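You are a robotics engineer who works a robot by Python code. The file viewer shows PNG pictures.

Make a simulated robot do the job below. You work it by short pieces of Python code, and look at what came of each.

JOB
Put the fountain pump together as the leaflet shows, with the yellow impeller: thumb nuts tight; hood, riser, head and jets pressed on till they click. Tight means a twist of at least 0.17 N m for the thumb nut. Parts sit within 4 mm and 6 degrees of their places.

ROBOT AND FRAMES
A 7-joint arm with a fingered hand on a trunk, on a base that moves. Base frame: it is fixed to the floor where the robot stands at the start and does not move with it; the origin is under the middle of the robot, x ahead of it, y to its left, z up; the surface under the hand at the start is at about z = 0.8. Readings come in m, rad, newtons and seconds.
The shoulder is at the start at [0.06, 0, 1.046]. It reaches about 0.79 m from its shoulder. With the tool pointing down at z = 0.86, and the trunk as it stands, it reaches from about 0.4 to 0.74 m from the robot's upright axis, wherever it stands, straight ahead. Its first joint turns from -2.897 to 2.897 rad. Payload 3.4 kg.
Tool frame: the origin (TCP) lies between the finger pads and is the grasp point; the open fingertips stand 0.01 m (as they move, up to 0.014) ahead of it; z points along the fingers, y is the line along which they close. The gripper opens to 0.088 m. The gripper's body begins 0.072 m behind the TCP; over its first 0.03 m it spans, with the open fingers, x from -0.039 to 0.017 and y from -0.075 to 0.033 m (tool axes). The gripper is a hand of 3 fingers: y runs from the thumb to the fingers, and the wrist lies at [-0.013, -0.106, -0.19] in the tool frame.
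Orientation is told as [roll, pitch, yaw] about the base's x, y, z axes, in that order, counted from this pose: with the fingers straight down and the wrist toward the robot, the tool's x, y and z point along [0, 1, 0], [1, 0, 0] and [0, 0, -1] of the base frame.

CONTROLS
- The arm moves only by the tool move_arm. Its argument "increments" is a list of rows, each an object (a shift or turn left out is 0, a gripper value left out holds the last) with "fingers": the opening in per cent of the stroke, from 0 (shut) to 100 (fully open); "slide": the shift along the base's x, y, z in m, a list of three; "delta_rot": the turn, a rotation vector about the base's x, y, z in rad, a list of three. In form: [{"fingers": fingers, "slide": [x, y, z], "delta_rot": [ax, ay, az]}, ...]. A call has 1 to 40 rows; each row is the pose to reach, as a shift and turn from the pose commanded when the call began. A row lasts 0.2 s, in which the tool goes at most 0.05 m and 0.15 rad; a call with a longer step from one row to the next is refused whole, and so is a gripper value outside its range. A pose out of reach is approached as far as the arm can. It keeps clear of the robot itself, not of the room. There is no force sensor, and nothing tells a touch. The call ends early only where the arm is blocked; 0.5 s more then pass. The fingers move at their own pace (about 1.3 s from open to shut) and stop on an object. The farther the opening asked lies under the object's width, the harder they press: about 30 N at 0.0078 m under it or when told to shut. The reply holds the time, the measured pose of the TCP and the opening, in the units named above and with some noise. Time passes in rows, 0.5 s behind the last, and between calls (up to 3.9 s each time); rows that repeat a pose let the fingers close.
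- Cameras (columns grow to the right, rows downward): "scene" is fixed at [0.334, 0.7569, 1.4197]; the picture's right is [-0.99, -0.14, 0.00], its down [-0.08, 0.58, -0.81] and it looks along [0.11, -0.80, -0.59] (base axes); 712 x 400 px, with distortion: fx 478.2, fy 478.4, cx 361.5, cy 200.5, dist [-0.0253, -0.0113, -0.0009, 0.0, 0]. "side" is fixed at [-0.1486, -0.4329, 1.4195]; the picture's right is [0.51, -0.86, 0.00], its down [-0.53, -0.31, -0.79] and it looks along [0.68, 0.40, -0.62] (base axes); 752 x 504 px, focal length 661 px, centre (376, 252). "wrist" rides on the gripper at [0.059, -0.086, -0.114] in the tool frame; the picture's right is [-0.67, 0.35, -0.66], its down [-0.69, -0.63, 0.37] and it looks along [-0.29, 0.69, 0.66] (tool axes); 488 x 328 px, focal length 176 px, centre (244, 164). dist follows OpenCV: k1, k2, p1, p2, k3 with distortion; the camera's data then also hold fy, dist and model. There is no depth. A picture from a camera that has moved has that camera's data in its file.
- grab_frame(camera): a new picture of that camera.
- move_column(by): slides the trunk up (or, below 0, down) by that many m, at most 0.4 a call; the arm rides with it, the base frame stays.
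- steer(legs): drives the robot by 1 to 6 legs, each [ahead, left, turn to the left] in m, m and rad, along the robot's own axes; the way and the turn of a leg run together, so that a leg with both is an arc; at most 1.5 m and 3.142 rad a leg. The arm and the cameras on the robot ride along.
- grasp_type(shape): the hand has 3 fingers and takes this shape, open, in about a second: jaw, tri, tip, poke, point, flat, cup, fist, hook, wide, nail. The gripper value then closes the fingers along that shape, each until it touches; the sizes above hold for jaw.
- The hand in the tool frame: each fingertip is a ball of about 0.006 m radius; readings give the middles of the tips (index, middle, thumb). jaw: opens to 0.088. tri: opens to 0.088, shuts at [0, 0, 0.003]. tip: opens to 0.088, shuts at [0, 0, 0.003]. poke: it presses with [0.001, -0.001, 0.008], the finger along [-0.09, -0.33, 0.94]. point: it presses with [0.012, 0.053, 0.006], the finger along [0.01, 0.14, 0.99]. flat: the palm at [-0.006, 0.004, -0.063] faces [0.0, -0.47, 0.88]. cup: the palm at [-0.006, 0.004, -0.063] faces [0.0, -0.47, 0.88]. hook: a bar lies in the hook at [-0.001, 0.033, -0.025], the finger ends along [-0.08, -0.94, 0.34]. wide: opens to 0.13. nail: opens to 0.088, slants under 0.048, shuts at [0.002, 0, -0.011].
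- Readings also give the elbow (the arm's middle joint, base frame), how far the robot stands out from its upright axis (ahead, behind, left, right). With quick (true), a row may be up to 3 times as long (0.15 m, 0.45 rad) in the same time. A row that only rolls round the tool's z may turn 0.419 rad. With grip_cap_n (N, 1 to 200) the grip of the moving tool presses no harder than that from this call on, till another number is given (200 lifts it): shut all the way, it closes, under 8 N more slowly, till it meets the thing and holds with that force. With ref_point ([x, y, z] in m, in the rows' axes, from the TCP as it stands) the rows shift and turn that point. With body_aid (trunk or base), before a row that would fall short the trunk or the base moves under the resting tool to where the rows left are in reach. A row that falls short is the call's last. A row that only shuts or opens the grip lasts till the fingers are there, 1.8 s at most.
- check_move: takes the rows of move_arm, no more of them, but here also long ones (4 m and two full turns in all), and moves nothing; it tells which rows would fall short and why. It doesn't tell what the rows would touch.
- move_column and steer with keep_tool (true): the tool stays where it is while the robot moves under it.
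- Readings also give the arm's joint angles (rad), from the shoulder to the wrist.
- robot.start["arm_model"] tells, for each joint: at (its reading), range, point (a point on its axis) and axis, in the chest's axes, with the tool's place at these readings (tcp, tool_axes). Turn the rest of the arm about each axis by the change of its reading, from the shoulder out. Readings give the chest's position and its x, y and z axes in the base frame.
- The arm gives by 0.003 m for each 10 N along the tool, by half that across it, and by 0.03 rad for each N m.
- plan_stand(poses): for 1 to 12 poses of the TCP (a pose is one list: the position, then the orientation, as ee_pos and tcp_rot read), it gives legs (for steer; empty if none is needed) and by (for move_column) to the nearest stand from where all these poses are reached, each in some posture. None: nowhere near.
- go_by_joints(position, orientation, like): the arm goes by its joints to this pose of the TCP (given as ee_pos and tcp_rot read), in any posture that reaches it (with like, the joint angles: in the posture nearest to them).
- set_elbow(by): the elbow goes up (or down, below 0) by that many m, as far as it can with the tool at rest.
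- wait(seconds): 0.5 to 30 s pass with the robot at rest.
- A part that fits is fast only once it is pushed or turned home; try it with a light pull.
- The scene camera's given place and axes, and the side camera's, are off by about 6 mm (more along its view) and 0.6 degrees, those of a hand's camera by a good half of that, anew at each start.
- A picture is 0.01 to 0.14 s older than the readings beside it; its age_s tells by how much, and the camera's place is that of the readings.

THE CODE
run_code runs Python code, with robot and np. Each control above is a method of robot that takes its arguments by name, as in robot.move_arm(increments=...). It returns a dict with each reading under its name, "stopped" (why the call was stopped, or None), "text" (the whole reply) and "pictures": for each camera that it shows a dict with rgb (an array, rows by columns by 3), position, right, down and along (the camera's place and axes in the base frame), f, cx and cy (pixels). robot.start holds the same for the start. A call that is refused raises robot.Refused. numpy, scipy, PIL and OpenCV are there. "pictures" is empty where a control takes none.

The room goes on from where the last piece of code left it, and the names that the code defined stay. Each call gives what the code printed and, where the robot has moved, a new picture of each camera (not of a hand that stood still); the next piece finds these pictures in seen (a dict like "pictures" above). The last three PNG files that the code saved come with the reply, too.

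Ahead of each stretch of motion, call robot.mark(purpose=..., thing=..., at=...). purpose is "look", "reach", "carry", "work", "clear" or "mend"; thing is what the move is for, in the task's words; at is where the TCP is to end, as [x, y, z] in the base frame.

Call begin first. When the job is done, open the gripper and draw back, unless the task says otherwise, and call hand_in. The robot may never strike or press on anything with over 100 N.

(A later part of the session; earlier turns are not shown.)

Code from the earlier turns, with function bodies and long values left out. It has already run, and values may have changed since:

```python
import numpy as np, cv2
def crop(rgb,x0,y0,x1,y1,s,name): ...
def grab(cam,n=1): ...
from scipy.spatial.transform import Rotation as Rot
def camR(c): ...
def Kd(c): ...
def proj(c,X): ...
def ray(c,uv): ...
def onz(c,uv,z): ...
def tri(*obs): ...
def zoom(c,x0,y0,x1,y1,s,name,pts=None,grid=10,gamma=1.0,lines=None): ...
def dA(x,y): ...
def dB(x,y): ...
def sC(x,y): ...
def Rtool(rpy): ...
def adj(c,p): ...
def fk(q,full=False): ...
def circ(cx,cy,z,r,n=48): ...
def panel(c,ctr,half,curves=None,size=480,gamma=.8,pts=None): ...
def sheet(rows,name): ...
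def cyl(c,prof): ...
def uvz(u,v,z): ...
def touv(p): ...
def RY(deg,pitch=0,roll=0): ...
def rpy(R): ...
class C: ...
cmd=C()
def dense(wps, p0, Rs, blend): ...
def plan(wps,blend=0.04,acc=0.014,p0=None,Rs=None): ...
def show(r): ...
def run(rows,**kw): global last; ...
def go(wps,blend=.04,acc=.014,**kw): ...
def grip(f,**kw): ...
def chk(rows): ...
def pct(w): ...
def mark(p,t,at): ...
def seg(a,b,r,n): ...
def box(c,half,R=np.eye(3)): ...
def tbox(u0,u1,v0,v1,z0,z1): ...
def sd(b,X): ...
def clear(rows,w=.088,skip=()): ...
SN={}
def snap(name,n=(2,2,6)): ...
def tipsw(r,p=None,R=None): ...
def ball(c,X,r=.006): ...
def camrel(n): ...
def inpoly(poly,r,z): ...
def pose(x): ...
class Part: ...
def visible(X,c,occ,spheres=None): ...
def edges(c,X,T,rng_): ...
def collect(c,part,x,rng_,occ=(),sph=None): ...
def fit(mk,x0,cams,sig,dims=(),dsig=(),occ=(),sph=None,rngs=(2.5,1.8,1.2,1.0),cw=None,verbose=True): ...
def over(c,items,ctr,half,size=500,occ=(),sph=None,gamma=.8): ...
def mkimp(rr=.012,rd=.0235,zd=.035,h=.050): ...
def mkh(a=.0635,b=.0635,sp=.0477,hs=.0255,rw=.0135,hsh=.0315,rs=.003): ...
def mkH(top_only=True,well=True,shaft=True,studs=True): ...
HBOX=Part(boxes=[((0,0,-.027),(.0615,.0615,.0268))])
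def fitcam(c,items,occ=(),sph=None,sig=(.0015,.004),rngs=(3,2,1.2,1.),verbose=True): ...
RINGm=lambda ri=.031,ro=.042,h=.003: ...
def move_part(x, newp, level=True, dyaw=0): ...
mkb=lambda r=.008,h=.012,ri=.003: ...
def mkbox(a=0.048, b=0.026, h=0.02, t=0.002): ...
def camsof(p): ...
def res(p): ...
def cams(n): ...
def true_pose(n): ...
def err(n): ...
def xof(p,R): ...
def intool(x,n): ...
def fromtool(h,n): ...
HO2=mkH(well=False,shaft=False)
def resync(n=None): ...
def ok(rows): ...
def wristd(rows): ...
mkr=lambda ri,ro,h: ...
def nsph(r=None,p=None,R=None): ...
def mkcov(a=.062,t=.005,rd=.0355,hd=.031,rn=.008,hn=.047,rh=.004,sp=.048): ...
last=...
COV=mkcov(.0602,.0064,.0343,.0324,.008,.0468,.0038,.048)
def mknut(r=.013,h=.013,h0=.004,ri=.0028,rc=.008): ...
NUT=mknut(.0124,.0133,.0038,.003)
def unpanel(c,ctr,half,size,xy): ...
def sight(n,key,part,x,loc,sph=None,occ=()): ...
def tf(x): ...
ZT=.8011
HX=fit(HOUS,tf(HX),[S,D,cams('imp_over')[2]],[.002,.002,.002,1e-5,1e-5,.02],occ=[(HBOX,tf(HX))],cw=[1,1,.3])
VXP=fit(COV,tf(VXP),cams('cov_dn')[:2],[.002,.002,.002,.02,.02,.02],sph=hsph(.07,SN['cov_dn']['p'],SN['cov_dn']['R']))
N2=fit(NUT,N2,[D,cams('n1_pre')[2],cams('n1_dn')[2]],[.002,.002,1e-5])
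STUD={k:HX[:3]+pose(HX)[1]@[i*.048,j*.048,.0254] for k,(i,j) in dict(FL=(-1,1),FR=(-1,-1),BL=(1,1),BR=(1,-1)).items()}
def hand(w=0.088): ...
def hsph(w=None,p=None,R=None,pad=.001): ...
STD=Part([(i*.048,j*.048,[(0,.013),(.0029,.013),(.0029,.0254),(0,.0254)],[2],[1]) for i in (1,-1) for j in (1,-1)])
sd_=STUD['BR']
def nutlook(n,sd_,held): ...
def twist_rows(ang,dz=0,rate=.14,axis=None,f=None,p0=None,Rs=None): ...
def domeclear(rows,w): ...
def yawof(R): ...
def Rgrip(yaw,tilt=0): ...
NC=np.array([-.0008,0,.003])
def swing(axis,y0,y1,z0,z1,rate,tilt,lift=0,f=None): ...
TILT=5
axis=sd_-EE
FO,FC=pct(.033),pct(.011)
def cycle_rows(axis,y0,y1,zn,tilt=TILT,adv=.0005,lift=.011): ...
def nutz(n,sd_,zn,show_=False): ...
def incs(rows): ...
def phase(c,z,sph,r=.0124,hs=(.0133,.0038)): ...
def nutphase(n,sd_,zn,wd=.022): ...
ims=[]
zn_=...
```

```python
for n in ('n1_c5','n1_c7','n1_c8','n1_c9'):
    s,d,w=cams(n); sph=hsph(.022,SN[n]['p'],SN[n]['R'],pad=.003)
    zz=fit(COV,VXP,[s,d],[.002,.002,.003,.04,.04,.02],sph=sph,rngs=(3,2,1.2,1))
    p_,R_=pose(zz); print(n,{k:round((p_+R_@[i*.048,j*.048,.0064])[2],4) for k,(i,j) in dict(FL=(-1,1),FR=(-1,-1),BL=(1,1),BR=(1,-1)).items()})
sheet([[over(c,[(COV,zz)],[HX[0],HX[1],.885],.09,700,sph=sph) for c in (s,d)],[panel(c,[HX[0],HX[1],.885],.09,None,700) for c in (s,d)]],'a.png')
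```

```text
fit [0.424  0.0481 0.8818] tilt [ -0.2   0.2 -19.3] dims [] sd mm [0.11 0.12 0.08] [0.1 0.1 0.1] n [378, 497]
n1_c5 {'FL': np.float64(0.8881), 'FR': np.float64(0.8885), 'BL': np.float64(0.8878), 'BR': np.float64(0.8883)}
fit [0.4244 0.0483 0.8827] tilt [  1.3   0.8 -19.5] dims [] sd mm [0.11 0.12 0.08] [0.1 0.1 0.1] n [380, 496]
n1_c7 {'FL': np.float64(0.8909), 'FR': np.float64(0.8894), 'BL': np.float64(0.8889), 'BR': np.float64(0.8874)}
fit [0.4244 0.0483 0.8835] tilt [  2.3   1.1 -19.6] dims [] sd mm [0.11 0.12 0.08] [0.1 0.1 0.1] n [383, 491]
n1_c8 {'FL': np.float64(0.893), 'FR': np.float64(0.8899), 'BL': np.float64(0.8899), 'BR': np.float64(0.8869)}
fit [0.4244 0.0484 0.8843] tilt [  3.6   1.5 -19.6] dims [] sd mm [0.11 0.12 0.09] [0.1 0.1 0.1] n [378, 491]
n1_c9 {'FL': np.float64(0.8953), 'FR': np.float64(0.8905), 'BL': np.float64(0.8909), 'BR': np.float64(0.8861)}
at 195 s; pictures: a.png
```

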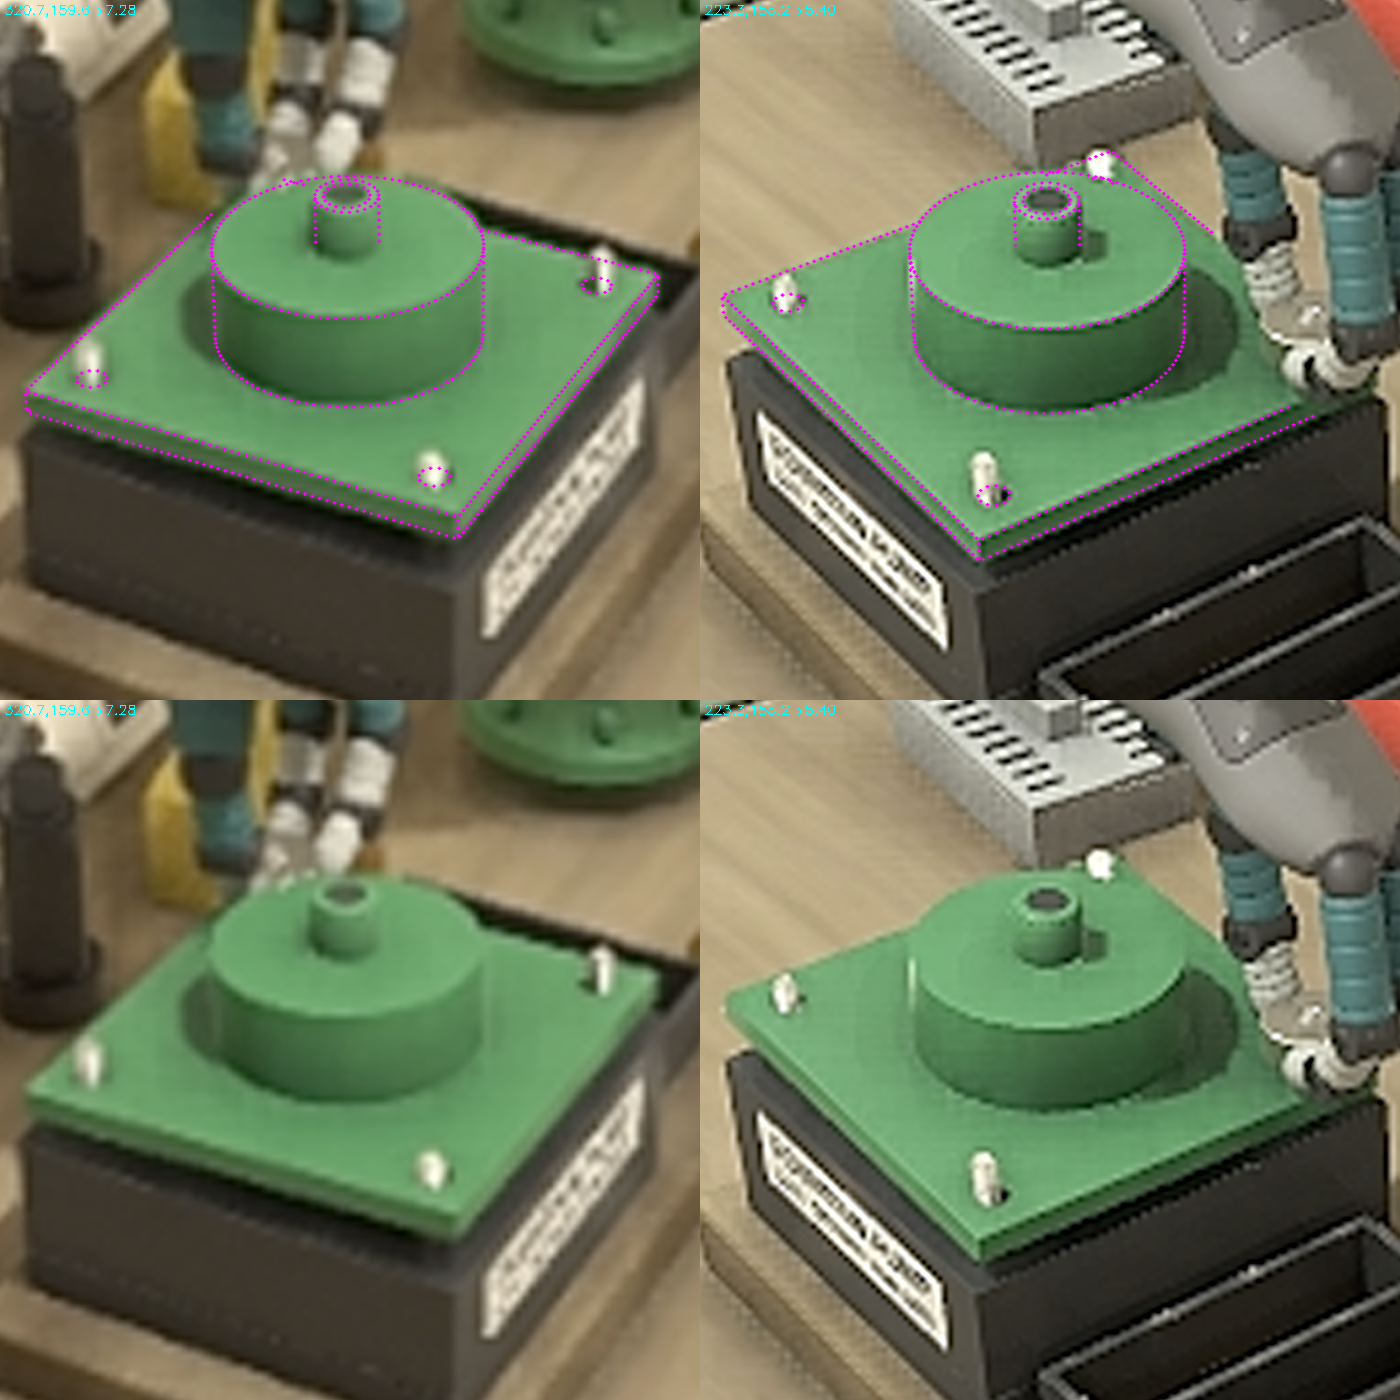

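```python
def covfit(n,x0=None):
    s,d,w=cams(n); sph=hsph(.03,SN[n]['p'],SN[n]['R'],pad=.003)
    zz=fit(COV,VXP if x0 is None else x0,[s,d],[.002,.002,.003,.04,.04,.02],sph=sph,rngs=(3,2,1.2,1),verbose=False,occ=[(NUT,np.r_[v[:2],.8888,0,0,0]) for k,v in STUD.items() if k in ON])
    p_,R_=pose(zz); print('   cover tilt',np.degrees(zz[3:5]).round(1),{k:float(round((p_+R_@[i*.048,j*.048,.0064])[2],4)) for k,(i,j) in dict(FL=(-1,1),FR=(-1,-1),BL=(1,1),BR=(1,-1)).items()}); return zz
ON=['BR']
mark('mend','thumb nut',cmd.p)
rows=swing(axis,-112,60,zn_+.0085,zn_+.009,.23,TILT,f=FC); assert ok(rows)
run(rows,quick=True,grip_cap_n=15); zn_+=.0005
for i in range(2):
    rows=cycle_rows(axis,-112,60,zn_,adv=-.0005); print(len(rows),domeclear(rows[:16],.033).min(),domeclear(rows[16:],.018).min())
    if not ok(rows): break
    run(rows,quick=True); zn_+=.0005
z,cs=nutz('n1_b3',sd_,zn_); zz=covfit('n1_b3')
```

```text
t 199.0 ee [0.4523, -0.0155, 0.8993] err mm [ 0.8 -3.6  0.3] rot err [-0.003 -0.012  0.008] w 0.0187 stopped None
   q [-1.758, -1.189, -1.606, 1.976, -0.911, 0.909, -0.639] elbow [0.1362, -0.2311, 1.1415] chest z 1.0452 tips [[0.0053, 0.0154, 0.0032], [-0.0092, 0.0144, 0.0018], [0.0004, -0.0146, 0.0015]]
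33 2.0 4.0
t 207.8 ee [0.4528, -0.0156, 0.8995] err mm [ 1.3 -3.7 -0. ] rot err [ 0.001 -0.019  0.006] w 0.016 stopped None
   q [-1.752, -1.216, -1.592, 1.979, -0.942, 0.922, -0.623] elbow [0.1365, -0.2351, 1.133] chest z 1.0455 tips [[0.0053, 0.0154, 0.0032], [-0.0087, 0.013, 0.0032], [0.0002, -0.0148, 0.0017]]
33 2.0 4.0
t 216.1 ee [0.4507, -0.0141, 0.9002] err mm [-0.8 -2.2  0.2] rot err [-0.003 -0.006  0.008] w 0.0184 stopped None
   q [-1.759, -1.178, -1.609, 1.972, -0.894, 0.911, -0.644] elbow [0.1405, -0.2274, 1.1435] chest z 1.0447 tips [[0.0055, 0.0154, 0.0028], [-0.0103, 0.0137, 0.003], [0.0006, -0.0146, 0.0024]]
n1_b3 nut z 0.8883 twist err mrad 5.9 8.4 err [ 0.2 -2.1  0.6] in tool [-0.0002  0.0018  0.0122]
   cover tilt [-0.2  0.3] {'FL': 0.8886, 'FR': 0.889, 'BL': 0.8883, 'BR': 0.8888}
at 216 s; pictures: scene, wrist, side
```

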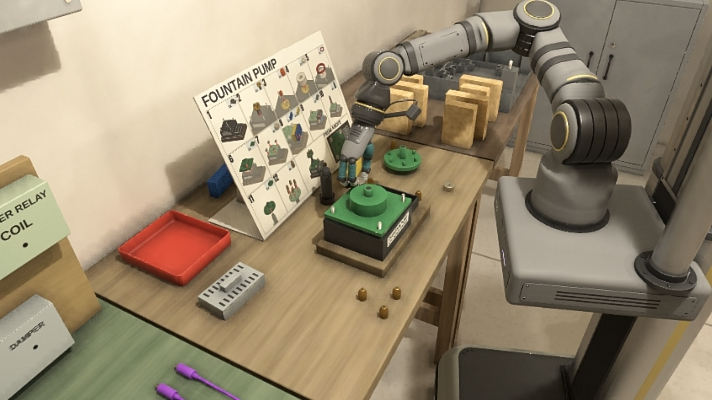

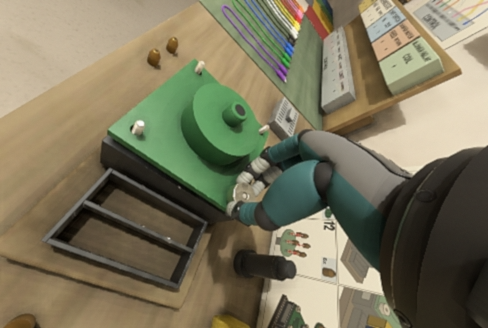

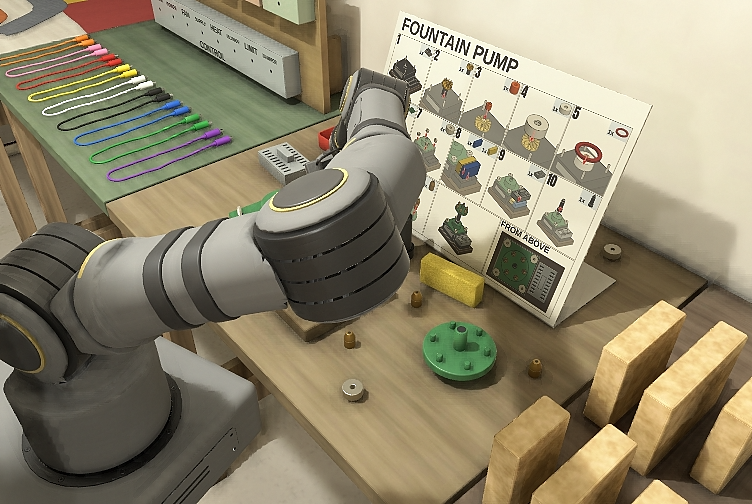

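```python
s,d,w=cams('n1_b3'); sph=hsph(.022,pad=.003)
w2=fitcam(w,[(HO2,HX)],[(COV,VXP),(HBOX,HX)],sph,sig=(.0007,.002))
for t0_ in ([0,0,0,0,0,0],[0,0,.001,.02,.008,0]):
    zz=fit(COV,VXP+t0_,[s,w2],[.001,.001,.003,.04,.04,.02],sph=sph,rngs=(3,2,1.2,1))
sheet([[over(c,[(COV,zz)],[HX[0],HX[1],.885],.1,700,sph=sph) for c in (s,w2)]],'a.png')
```

```text
cam [-0.4  0.4  0.4  0.6  1.   0.2] n 129 med px 0.28
fit [0.4243 0.0479 0.8819] tilt [  0.1   0.3 -22. ] dims [] sd mm [0.05 0.08 0.08] [0.1 0.1 0.1] n [392, 521]
fit [0.4243 0.0479 0.8819] tilt [  0.1   0.3 -22. ] dims [] sd mm [0.05 0.08 0.08] [0.1 0.1 0.1] n [391, 521]
at 216 s; pictures: a.png
```

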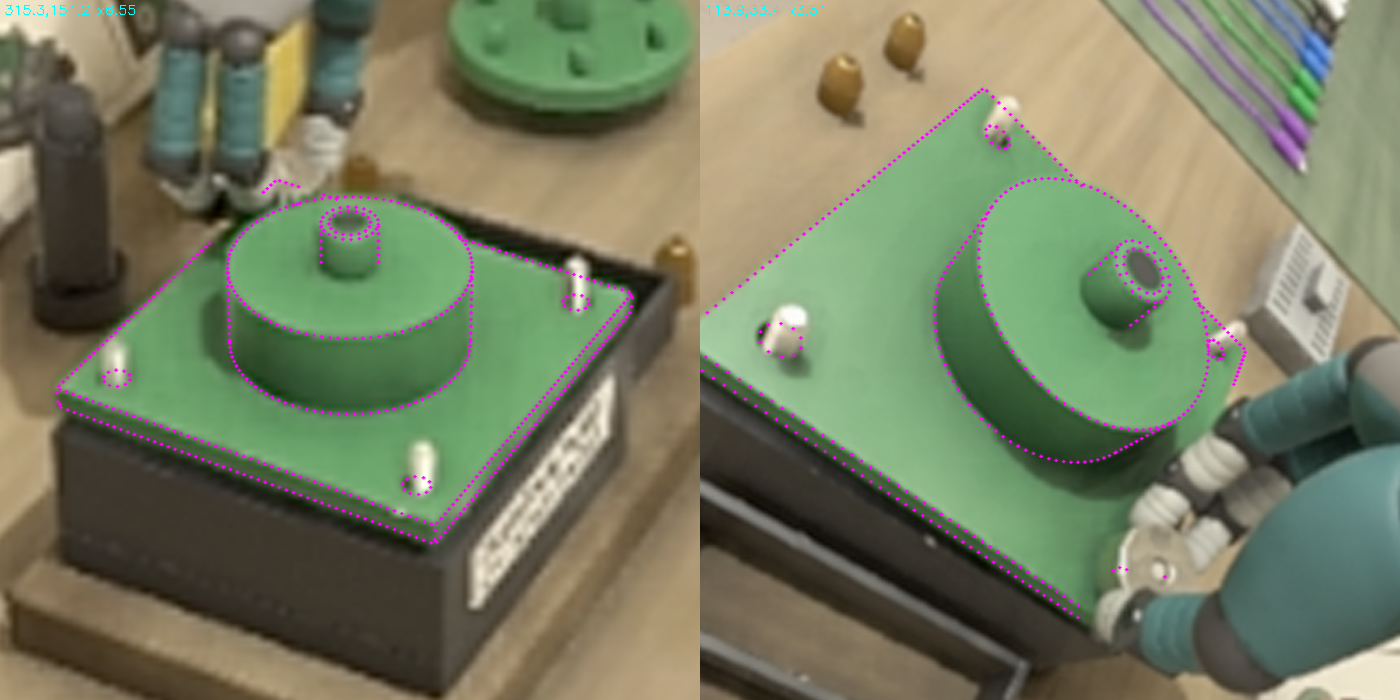

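```python
VXP=np.r_[zz[:2],.8816,0,0,zz[5]]; ZN={'BR':.8886}
Rn=Rgrip(75,TILT); gn=np.r_[N2[:2],ZT+.008]-Rn@NC
mark('clear','thumb nut',cmd.p+[0,0,.04]); grip(pct(.036))
rows=plan([dict(p=cmd.p+[0,0,.04],v=.025,b=.02),dict(p=gn+[.03,.02,.11],R=Rn,f=pct(.04),b=.06),dict(p=gn+[0,0,.022],v=.03)])
print(len(rows),wristd(rows),clear(rows[2:],.04))
if ok(rows+[(gn,Rn,None)]):
    mark('reach','thumb nut',gn); run(rows)
    s,d,w=snap('n2_pre');print(err('n2_pre'))
    z=fit(NUT,N2,[w],[.003,.003,1e-5],sph=hsph(.04)); p_,R_=true_pose('n2_pre')
    g=cmd.p+(np.r_[z[:2],ZT+.008]-R_@NC-p_);print(g-gn)
    go([dict(p=g+[0,0,.01],v=.012,b=.005),dict(p=g,v=.006)])
    grip(0,grip_cap_n=10)
    s,d,w=snap('n2_grip');sph=hsph(.022)
    z=fit(NUT,N2,[s,d,w],[.002,.002,.001,.03,.03],sph=sph);held=intool(z,'n2_grip');print(held[0])
    sheet([[over(c,[(NUT,z)],z[:3]+[0,0,.01],.035,480,sph=sph) for c in (s,d,w)]],'a.png')
```

```text
t 217.5 ee [0.4505, -0.0135, 0.8994] err mm [-1.  -1.6 -0.6] rot err [-0.003 -0.006  0.008] w 0.036 stopped None
   q [-1.759, -1.178, -1.609, 1.976, -0.894, 0.909, -0.642] elbow [0.1405, -0.2274, 1.1435] chest z 1.0447 tips [[0.0044, 0.0236, 0.0028], [-0.0097, 0.0243, 0.0023], [0.001, -0.0255, 0.0034]]
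11 (np.float64(0.314), np.float64(0.379)) {'pump': (np.float64(0.037), 0)}
t 220.3 ee [0.2682, -0.1555, 0.8326] err mm [-0.2 -1.9 -1.5] rot err [-0.003 -0.002  0.008] w 0.04 stopped None
   q [-1.04, -1.152, -1.759, 2.234, -0.726, 1.079, -1.539] elbow [-0.033, -0.2263, 1.1419] chest z 1.0442 tips [[0.0054, 0.0261, 0.0031], [-0.0102, 0.0256, 0.003], [-0.0001, -0.0268, 0.003]]
[ 0.0005 -0.0024 -0.0008]
fit [ 0.2699 -0.1545  0.8011] tilt [-0. -0.  0.] dims [] sd mm [0.15 0.15 0.01] [0. 0. 0.] n [64]
[0.0003 0.0019 0.0008]
t 221.2 ee [0.2687, -0.154, 0.8118] err mm [ 0.1 -2.3 -1.1] rot err [-0.001 -0.001  0.005] w 0.04 stopped None
   q [-1.073, -1.173, -1.827, 2.236, -0.77, 1.03, -1.541] elbow [-0.0276, -0.2307, 1.1351] chest z 1.0442 tips [[0.0054, 0.0261, 0.0031], [-0.0102, 0.0256, 0.003], [-0.0001, -0.0268, 0.003]]
t 223.8 ee [0.2679, -0.1532, 0.8124] err mm [-0.7 -1.5 -0.5] rot err [-0.003 -0.     0.007] w 0.0163 stopped None
   q [-1.073, -1.171, -1.826, 2.239, -0.771, 1.028, -1.538] elbow [-0.0276, -0.2307, 1.1351] chest z 1.0442 tips [[0.0053, 0.0139, 0.0045], [-0.0087, 0.0141, 0.0032], [0.0005, -0.0161, 0.0038]]
fit [ 0.2701 -0.1523  0.8015] tilt [ 0.2 -0.2  0. ] dims [] sd mm [0.62 0.58 0.8 ] [1.4 1.1 0. ] n [8, 0, 43]
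[-0.002   0.0013  0.0113]
at 224 s; pictures: scene, wrist, side, a.png
```

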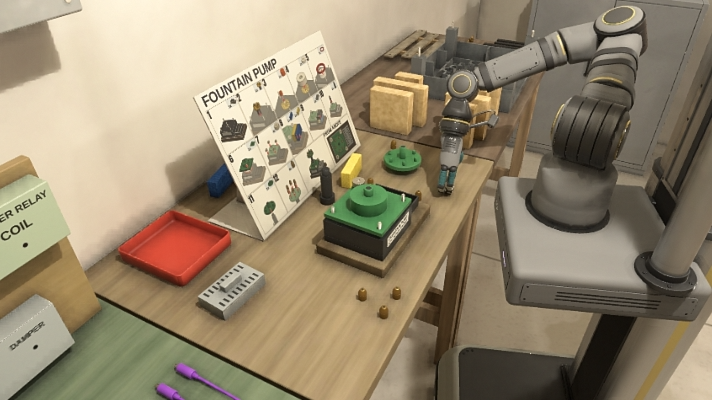

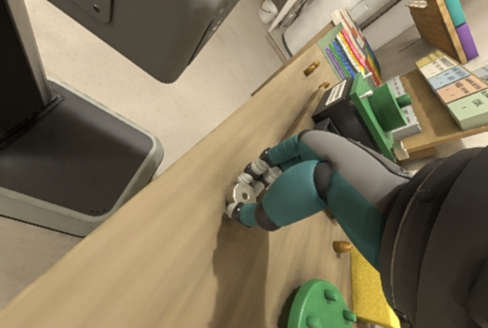

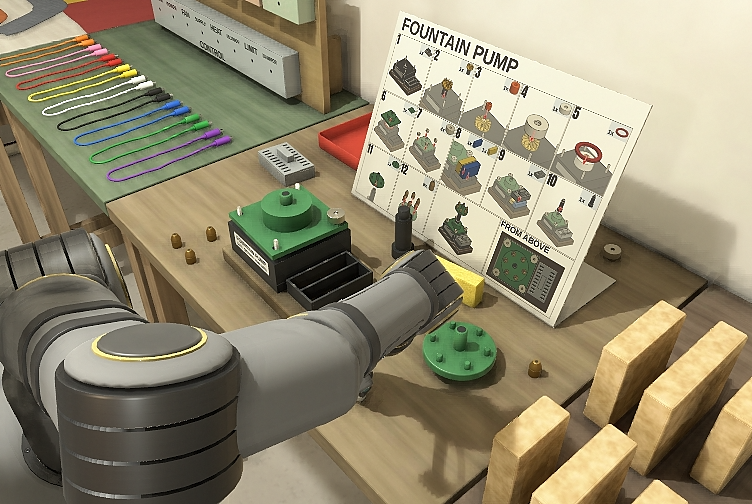

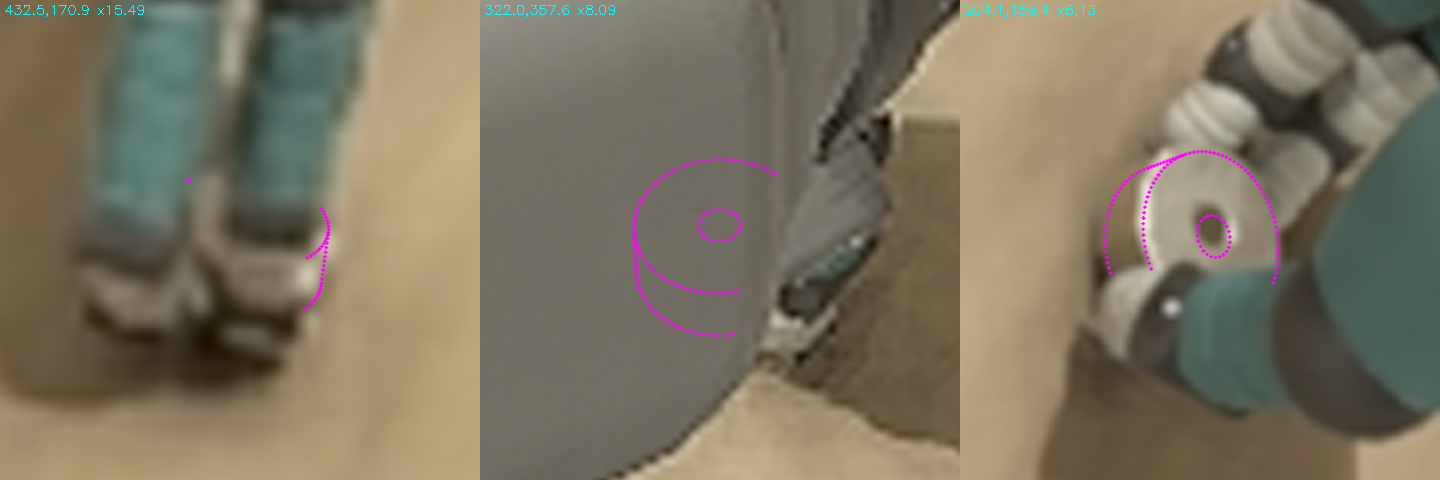

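```python
z=fit(NUT,z,[w],[.002,.002,1e-5],sph=sph,rngs=(2.5,2,1.5,1));held=intool(z,'n2_grip');print(held[0])
sd_=STUD['FL']
for y0 in (150,130):
    Rp=Rgrip(y0,TILT); tgt=sd_+[0,0,.006]-Rp@held[0]
    rows=plan([dict(p=cmd.p+[.02,.01,.13],v=.04,b=.06),dict(p=tgt+[-.02,-.04,.035],R=Rp,b=.03),dict(p=tgt+[0,0,.018],b=.012),dict(p=tgt,v=.012)])
    fw=swing(sd_,y0,-22,.9,.9,.23,TILT)
    print(len(rows),wristd(rows),wristd(fw),domeclear(rows,.02).min(),domeclear(swing(sd_,y0,-22,.897,.897,.23,TILT),.02),chk(rows+fw))
```

```text
fit [ 0.269  -0.1511  0.8015] tilt [ 0.2 -0.2  0. ] dims [] sd mm [0.15 0.16 0.01] [0. 0. 0.] n [53]
[-0.0006  0.0021  0.0112]
18 (np.float64(0.314), np.float64(0.435)) (np.float64(0.271), np.float64(0.427)) 14.0 [ 9.  7.  5.  5.  6.  8. 12. 15. 20. 24. 22. 19. 12.  4. -0. -2.] every row is in reach
fingertips at the last pose, as now bent (base frame): [[0.411, 0.11, 0.897], [0.406, 0.097, 0.898], [0.381, 0.116, 0.901]]
15 (np.float64(0.314), np.float64(0.415)) (np.float64(0.272), np.float64(0.405)) 11.0 [ 5.  5.  5.  8. 11. 15. 19. 23. 23. 19. 13.  5. -0. -2.] every row is in reach
fingertips at the last pose, as now bent (base frame): [[0.411, 0.11, 0.897], [0.406, 0.097, 0.898], [0.381, 0.116, 0.901]]
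at 224 s; pictures: scene, wrist, side
```

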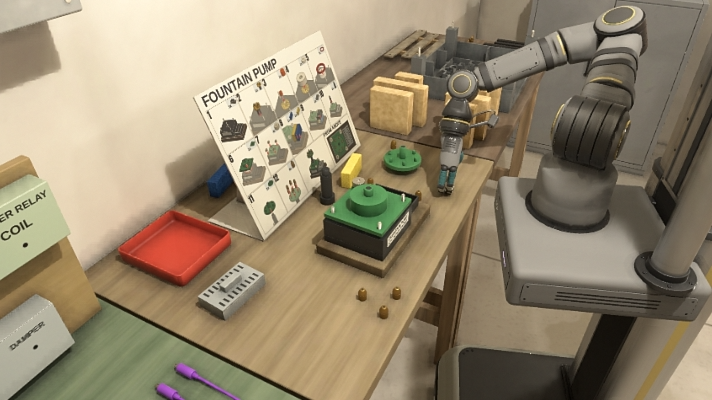

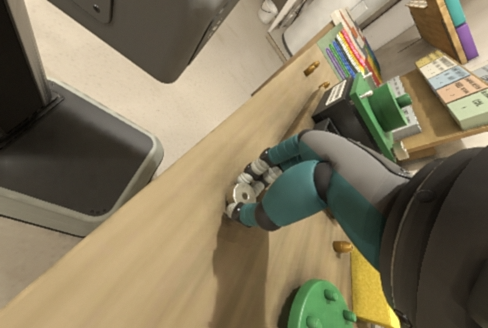

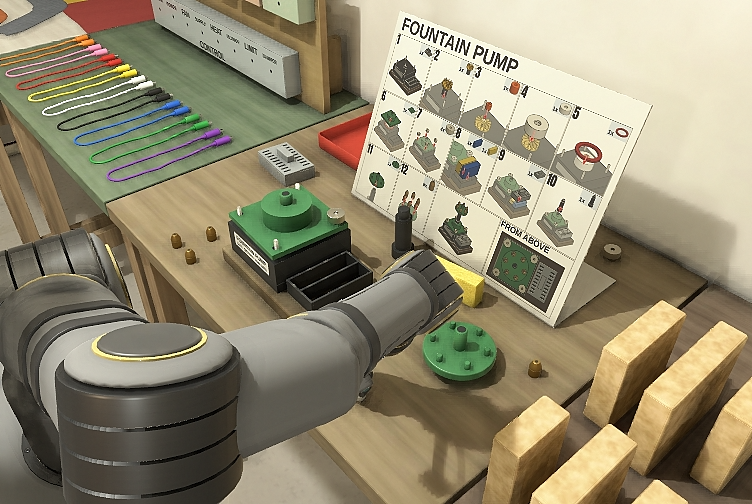

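```python
y0=160;Rp=Rgrip(y0,TILT); tgt=sd_+[0,0,.006]-Rp@held[0]
rows=plan([dict(p=cmd.p+[.02,.01,.13],R=Rgrip(100,TILT),v=.04,b=.06),dict(p=tgt+[-.02,-.04,.035],R=Rgrip(152,TILT),b=.03),dict(p=tgt+[0,0,.018],R=Rp,b=.012),dict(p=tgt,v=.012)])
fw=swing(sd_,y0,-10,.9,.9,.23,TILT)
print(len(rows),domeclear(rows,.02).min())
def nutlook(n,sd_,held,use='sdw'):
    s,d,w=snap(n);print('err',(err(n)*1e3).round(1));sph=hsph(.022);x0=fromtool(held,n)
    w2=fitcam(w,[(COV,VXP),(STD,HX)],[(NUT,x0)]+[(NUT,np.r_[STUD[k][:2],ZN[k],0,0,0]) for k in ZN],sph,sig=(.0007,.002))
    cs=[c for c,k in zip((s,d,w2),'sdw') if k in use]
    z=fit(NUT,x0,cs,[.002,.002,.0015,.04,.04],sph=sph,occ=[(COV,VXP)]);print('nut-stud mm',((z[:3]-sd_)*1e3).round(1),'pred',((x0[:3]-sd_)*1e3).round(1),'in tool',intool(z,n)[0])
    sheet([[over(c,[(NUT,z),(STD,HX),(COV,VXP)],sd_,.03,480,sph=sph) for c in (s,d,w2)]],'a.png');return z
if ok(rows+fw):
    mark('carry','thumb nut',tgt-[0,0,.014]); run(rows)
    z=nutlook('n2_over',sd_,held)
```

```text
16 17.0
t 228.4 ee [0.3954, 0.1089, 0.9173] err mm [-1.5 -0.2 -0.5] rot err [ 0.001 -0.005  0.007] w 0.0164 stopped None
   q [-2.431, -1.15, -1.686, 1.655, -0.637, 1.623, -1.934] elbow [0.2643, -0.1259, 1.1498] chest z 1.0431 tips [[0.0063, 0.0137, 0.0029], [-0.0087, 0.0141, 0.0032], [0.0005, -0.0161, 0.0038]]
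err [-0.6  1.2  0.4]
cam [-0.8 -1.   0.6  3.3  2.6 -0.1] n 470 med px 0.29
fit [0.3972 0.1104 0.9072] tilt [ 0.8 -2.  85.1] dims [] sd mm [0.3  0.29 0.2 ] [1.1 1.4 0. ] n [50, 15, 61]
nut-stud mm [1.1 0.3 6.8] pred [-0.5  1.2  6.4] in tool [-0.0003  0.0002  0.011 ]
at 228 s; pictures: scene, wrist, side, a.png
```

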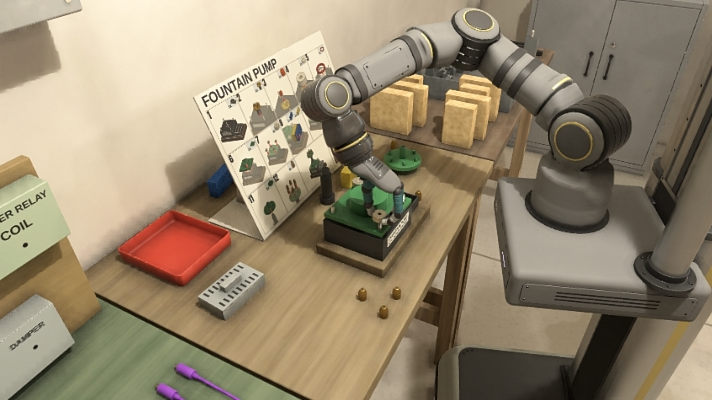

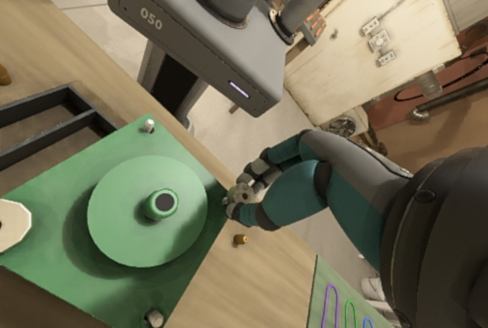

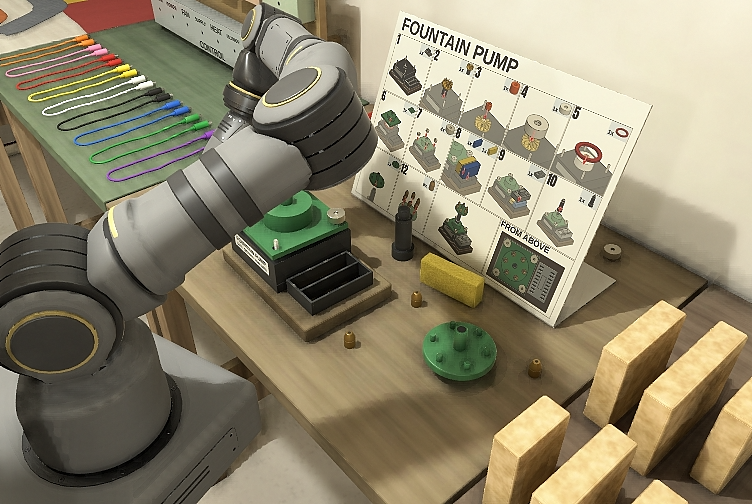

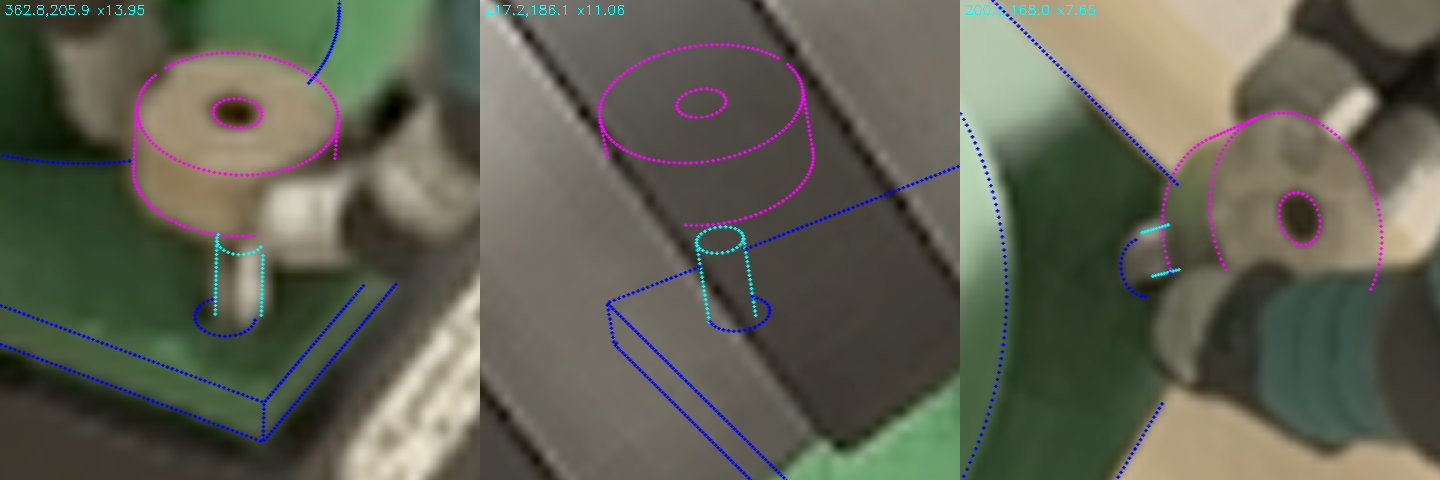

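```python
s,d,w=cams('n2_over');sph=hsph(.022);w2=fitcam(w,[(COV,VXP),(STD,HX)],[(NUT,z)],sph,sig=(.0007,.002))
z=fit(NUT,z,[s,w2],[.002,.002,.0015,.02,.02],sph=sph,occ=[(COV,VXP)]);print((z[:3]-sd_)*1e3)
held=intool(z,'n2_over'); p1=cmd.p+np.r_[sd_[:2]-z[:2],0]; zc0=cmd.p[2]-z[2]
go([dict(p=np.r_[p1[:2],zc0+.9025],v=.004,b=.001),dict(p=np.r_[p1[:2],zc0+.8965],v=.003)])
z=nutlook('n2_in',sd_,held,'sw')
```

```text
cam [-0.8 -1.   0.6  3.4  2.6 -0.1] n 470 med px 0.29
fit [0.3973 0.1104 0.9072] tilt [ 0.8 -2.5 85.1] dims [] sd mm [0.25 0.25 0.21] [0.8 1.  0. ] n [50, 61]
[1.2172 0.3147 6.7648]
t 229.7 ee [0.3956, 0.109, 0.9073] err mm [-0.1  0.2  0.2] rot err [ 0.001 -0.005  0.007] w 0.0166 stopped None
   q [-2.431, -1.164, -1.703, 1.665, -0.653, 1.602, -1.939] elbow [0.2628, -0.131, 1.1423] chest z 1.0431 tips [[0.0064, 0.0146, 0.0044], [-0.0101, 0.0138, 0.0028], [0.0005, -0.0161, 0.0038]]
err [0.2 1.3 0.3]
cam [-0.4 -0.5  0.3  2.1  5.5 -2.2] n 403 med px 0.21
fit [0.3969 0.1093 0.8966] tilt [-0.6 -3.5 85.1] dims [] sd mm [0.3  0.27 0.24] [1.  1.3 0. ] n [47, 63]
nut-stud mm [ 0.8 -0.7 -3.8] pred [ 0.8  0.1 -3.9] in tool [ 0.0004 -0.0002  0.0109]
at 230 s; pictures: scene, wrist, side, a.png
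```

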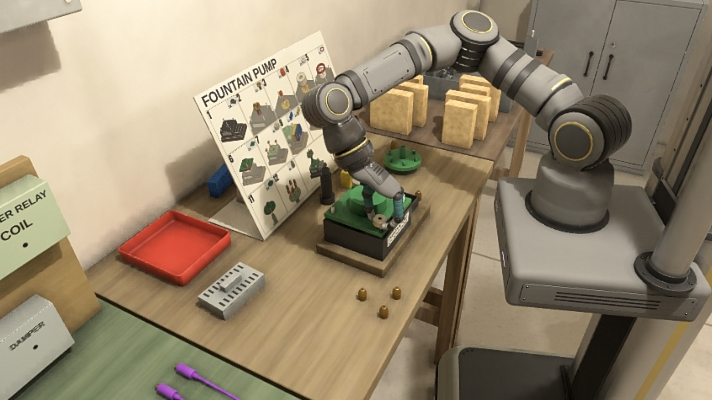

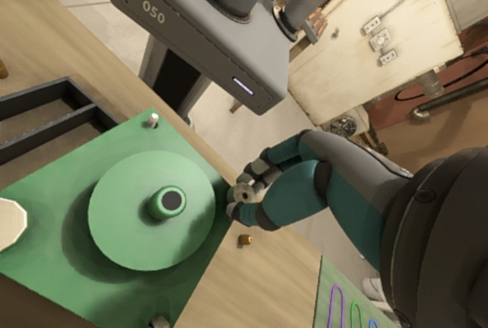

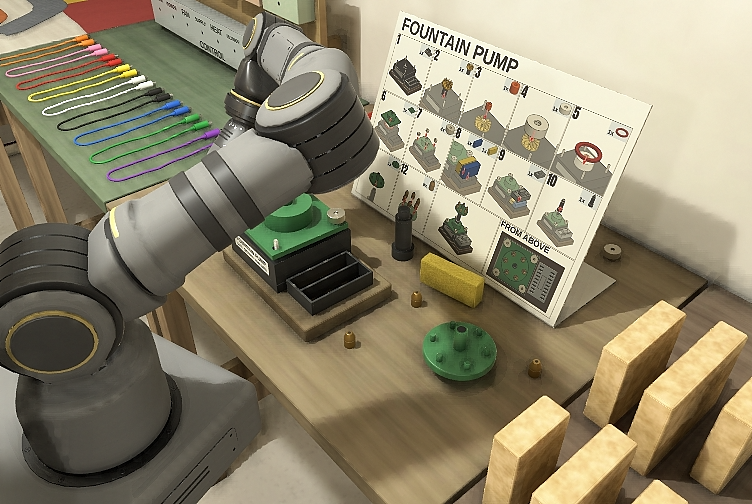

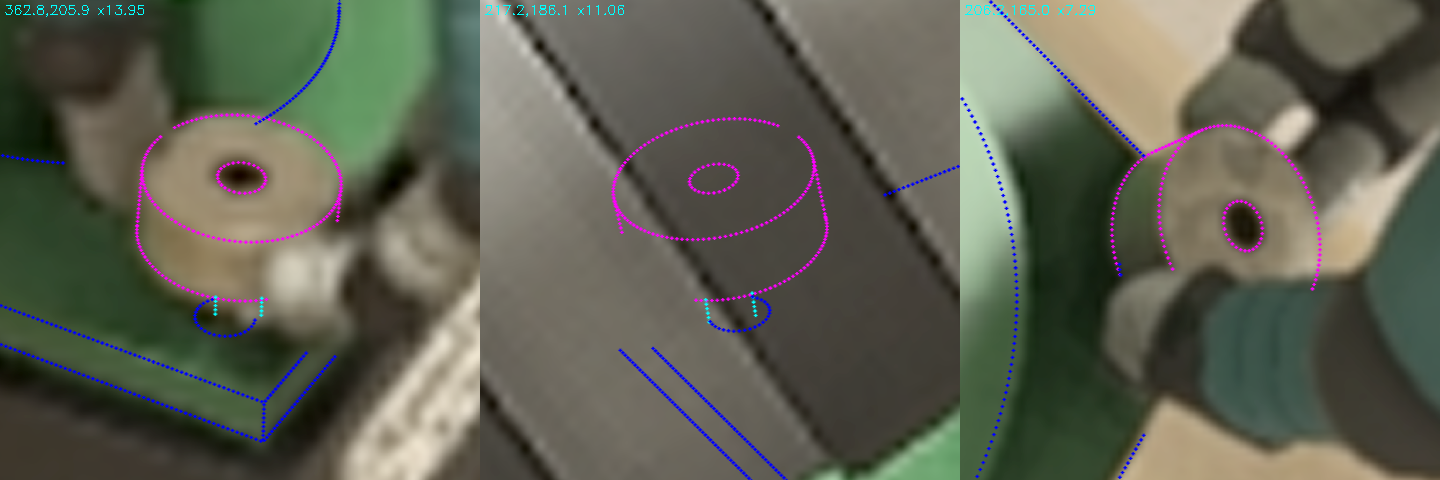

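```python
held=intool(z,'n2_in'); axis=sd_-np.array([0,0,0.]); zp=(cmd.p+cmd.R@NC)[2]-z[2]
mark('work','thumb nut',cmd.p-[0,0,.005])
rows=[(cmd.p-[0,0,dz],cmd.R,None) for dz in (.0015,.0035,.0052)]+swing(axis,160,-10,zp+.8913,zp+.891,.2,TILT,f=FC)
assert ok(rows); run(rows,quick=True,grip_cap_n=15)
def nutz(n,sd_,zn,use='sdw'):
    s,d,w=snap(n,(2,2,4));sph=hsph(.022)
    x0=np.r_[sd_[:2],zn,0,0,0]
    w2=fitcam(w,[(COV,VXP)],[(NUT,x0)]+[(NUT,np.r_[STUD[k][:2],ZN[k],0,0,0]) for k in ZN],sph,sig=(.0007,.002),verbose=False)
    z=fit(NUT,x0,[c for c,k in zip((s,d,w2),'sdw') if k in use],[.0004,.0004,.002,.005,.005],sph=sph,occ=[(COV,VXP)],verbose=False,rngs=(2,1.2,1))
    R_=true_pose(n)[1]; ez=Rot.from_matrix(R_@cmd.R.T).as_rotvec()[2]; ez2=Rot.from_matrix(Rtool(last['tcp_rot'])@cmd.R.T).as_rotvec()[2]
    print(n,'nut z',round(z[2],4),'twist err mrad',round(ez*1e3,1),round(ez2*1e3,1),'err',(err(n)*1e3).round(1),'in tool',intool(z,n)[0],'phase',nutphase(n,sd_,z[2])[0])
    return z,(s,d,w2)
z,cs=nutz('n2_c0',sd_,.8924); zn_=z[2]; ims=[[panel(c,sd_,.025,None,360) for c in cs]]
for i in range(1,4):
    rows=cycle_rows(axis,160,-10,zn_); print(len(rows),domeclear(rows[:16],.033).min(),domeclear(rows[16:],.018).min())
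    if not ok(rows): break
    run(rows,quick=True)
    z,cs=nutz(f'n2_c{i}',sd_,zn_-.0003); ims.append([panel(c,sd_,.025,None,360) for c in cs])
    if z[2]>zn_-.0001: zn_=z[2];print('no advance');break
    zn_=z[2]
sheet(ims,'a.png')
```

```text
t 234.1 ee [0.3974, 0.1109, 0.9016] err mm [0.9 0.1 0.1] rot err [ 0.001 -0.004  0.01 ] w 0.0166 stopped None
   q [-1.215, -0.002, -0.789, 2.393, -0.866, 0.4, 1.342] elbow [0.0897, 0.0143, 1.3031] chest z 1.0431 tips [[0.0051, 0.0139, 0.003], [-0.0099, 0.0127, 0.0018], [0.0008, -0.0156, 0.0021]]
n2_c0 nut z 0.8925 twist err mrad 6.9 10.4 err [-0.1 -0.3  0.1] in tool [-0.0005  0.0007  0.0091] phase (np.float64(0.3), np.float64(0.11))
31 5.0 6.0
t 242.2 ee [0.3951, 0.109, 0.9032] err mm [-1.4 -1.8 -0.3] rot err [0.002 0.002 0.007] w 0.0192 stopped None
   q [-1.19, 0.0, -0.766, 2.395, -0.853, 0.4, 1.333] elbow [0.0913, 0.0146, 1.308] chest z 1.0457 tips [[0.004, 0.0153, 0.0031], [-0.0089, 0.0134, 0.002], [0.0009, -0.015, 0.0018]]
n2_c1 nut z 0.8922 twist err mrad 4.9 7.4 err [-1.6 -1.4  0.4] in tool [0.0007 0.0022 0.0115] phase (np.float64(8.0), np.float64(0.12))
31 5.0 5.0
t 250.5 ee [0.3961, 0.1125, 0.9021] err mm [-0.4  1.7 -1. ] rot err [-0.004  0.     0.005] w 0.0178 stopped None
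   q [-1.182, 0.005, -0.749, 2.388, -0.85, 0.41, 1.335] elbow [0.0929, 0.0128, 1.3053] chest z 1.0442 tips [[0.0058, 0.0127, 0.003], [-0.0087, 0.0155, 0.0035], [0.0005, -0.0148, 0.002]]
n2_c2 nut z 0.8916 twist err mrad 1.6 4.9 err [-0.   1.2 -0.3] in tool [-0.0019  0.0013  0.0112] phase (np.float64(27.7), np.float64(0.23))
31 5.0 5.0
t 258.7 ee [0.3957, 0.1105, 0.9023] err mm [-0.8 -0.3 -0.3] rot err [-0.006  0.001  0.006] w 0.0194 stopped None
   q [-1.229, 0.005, -0.798, 2.391, -0.862, 0.407, 1.346] elbow [0.0945, 0.0158, 1.3062] chest z 1.0459 tips [[0.0051, 0.0143, 0.0033], [-0.0087, 0.0155, 0.0035], [0.0019, -0.0145, 0.0022]]
n2_c3 nut z 0.8912 twist err mrad 4.4 6.1 err [-0.4 -0.7  0.5] in tool [-0.0001  0.0012  0.0118] phase (np.float64(4.8), np.float64(0.1))
at 259 s; pictures: scene, wrist, side, a.png
```

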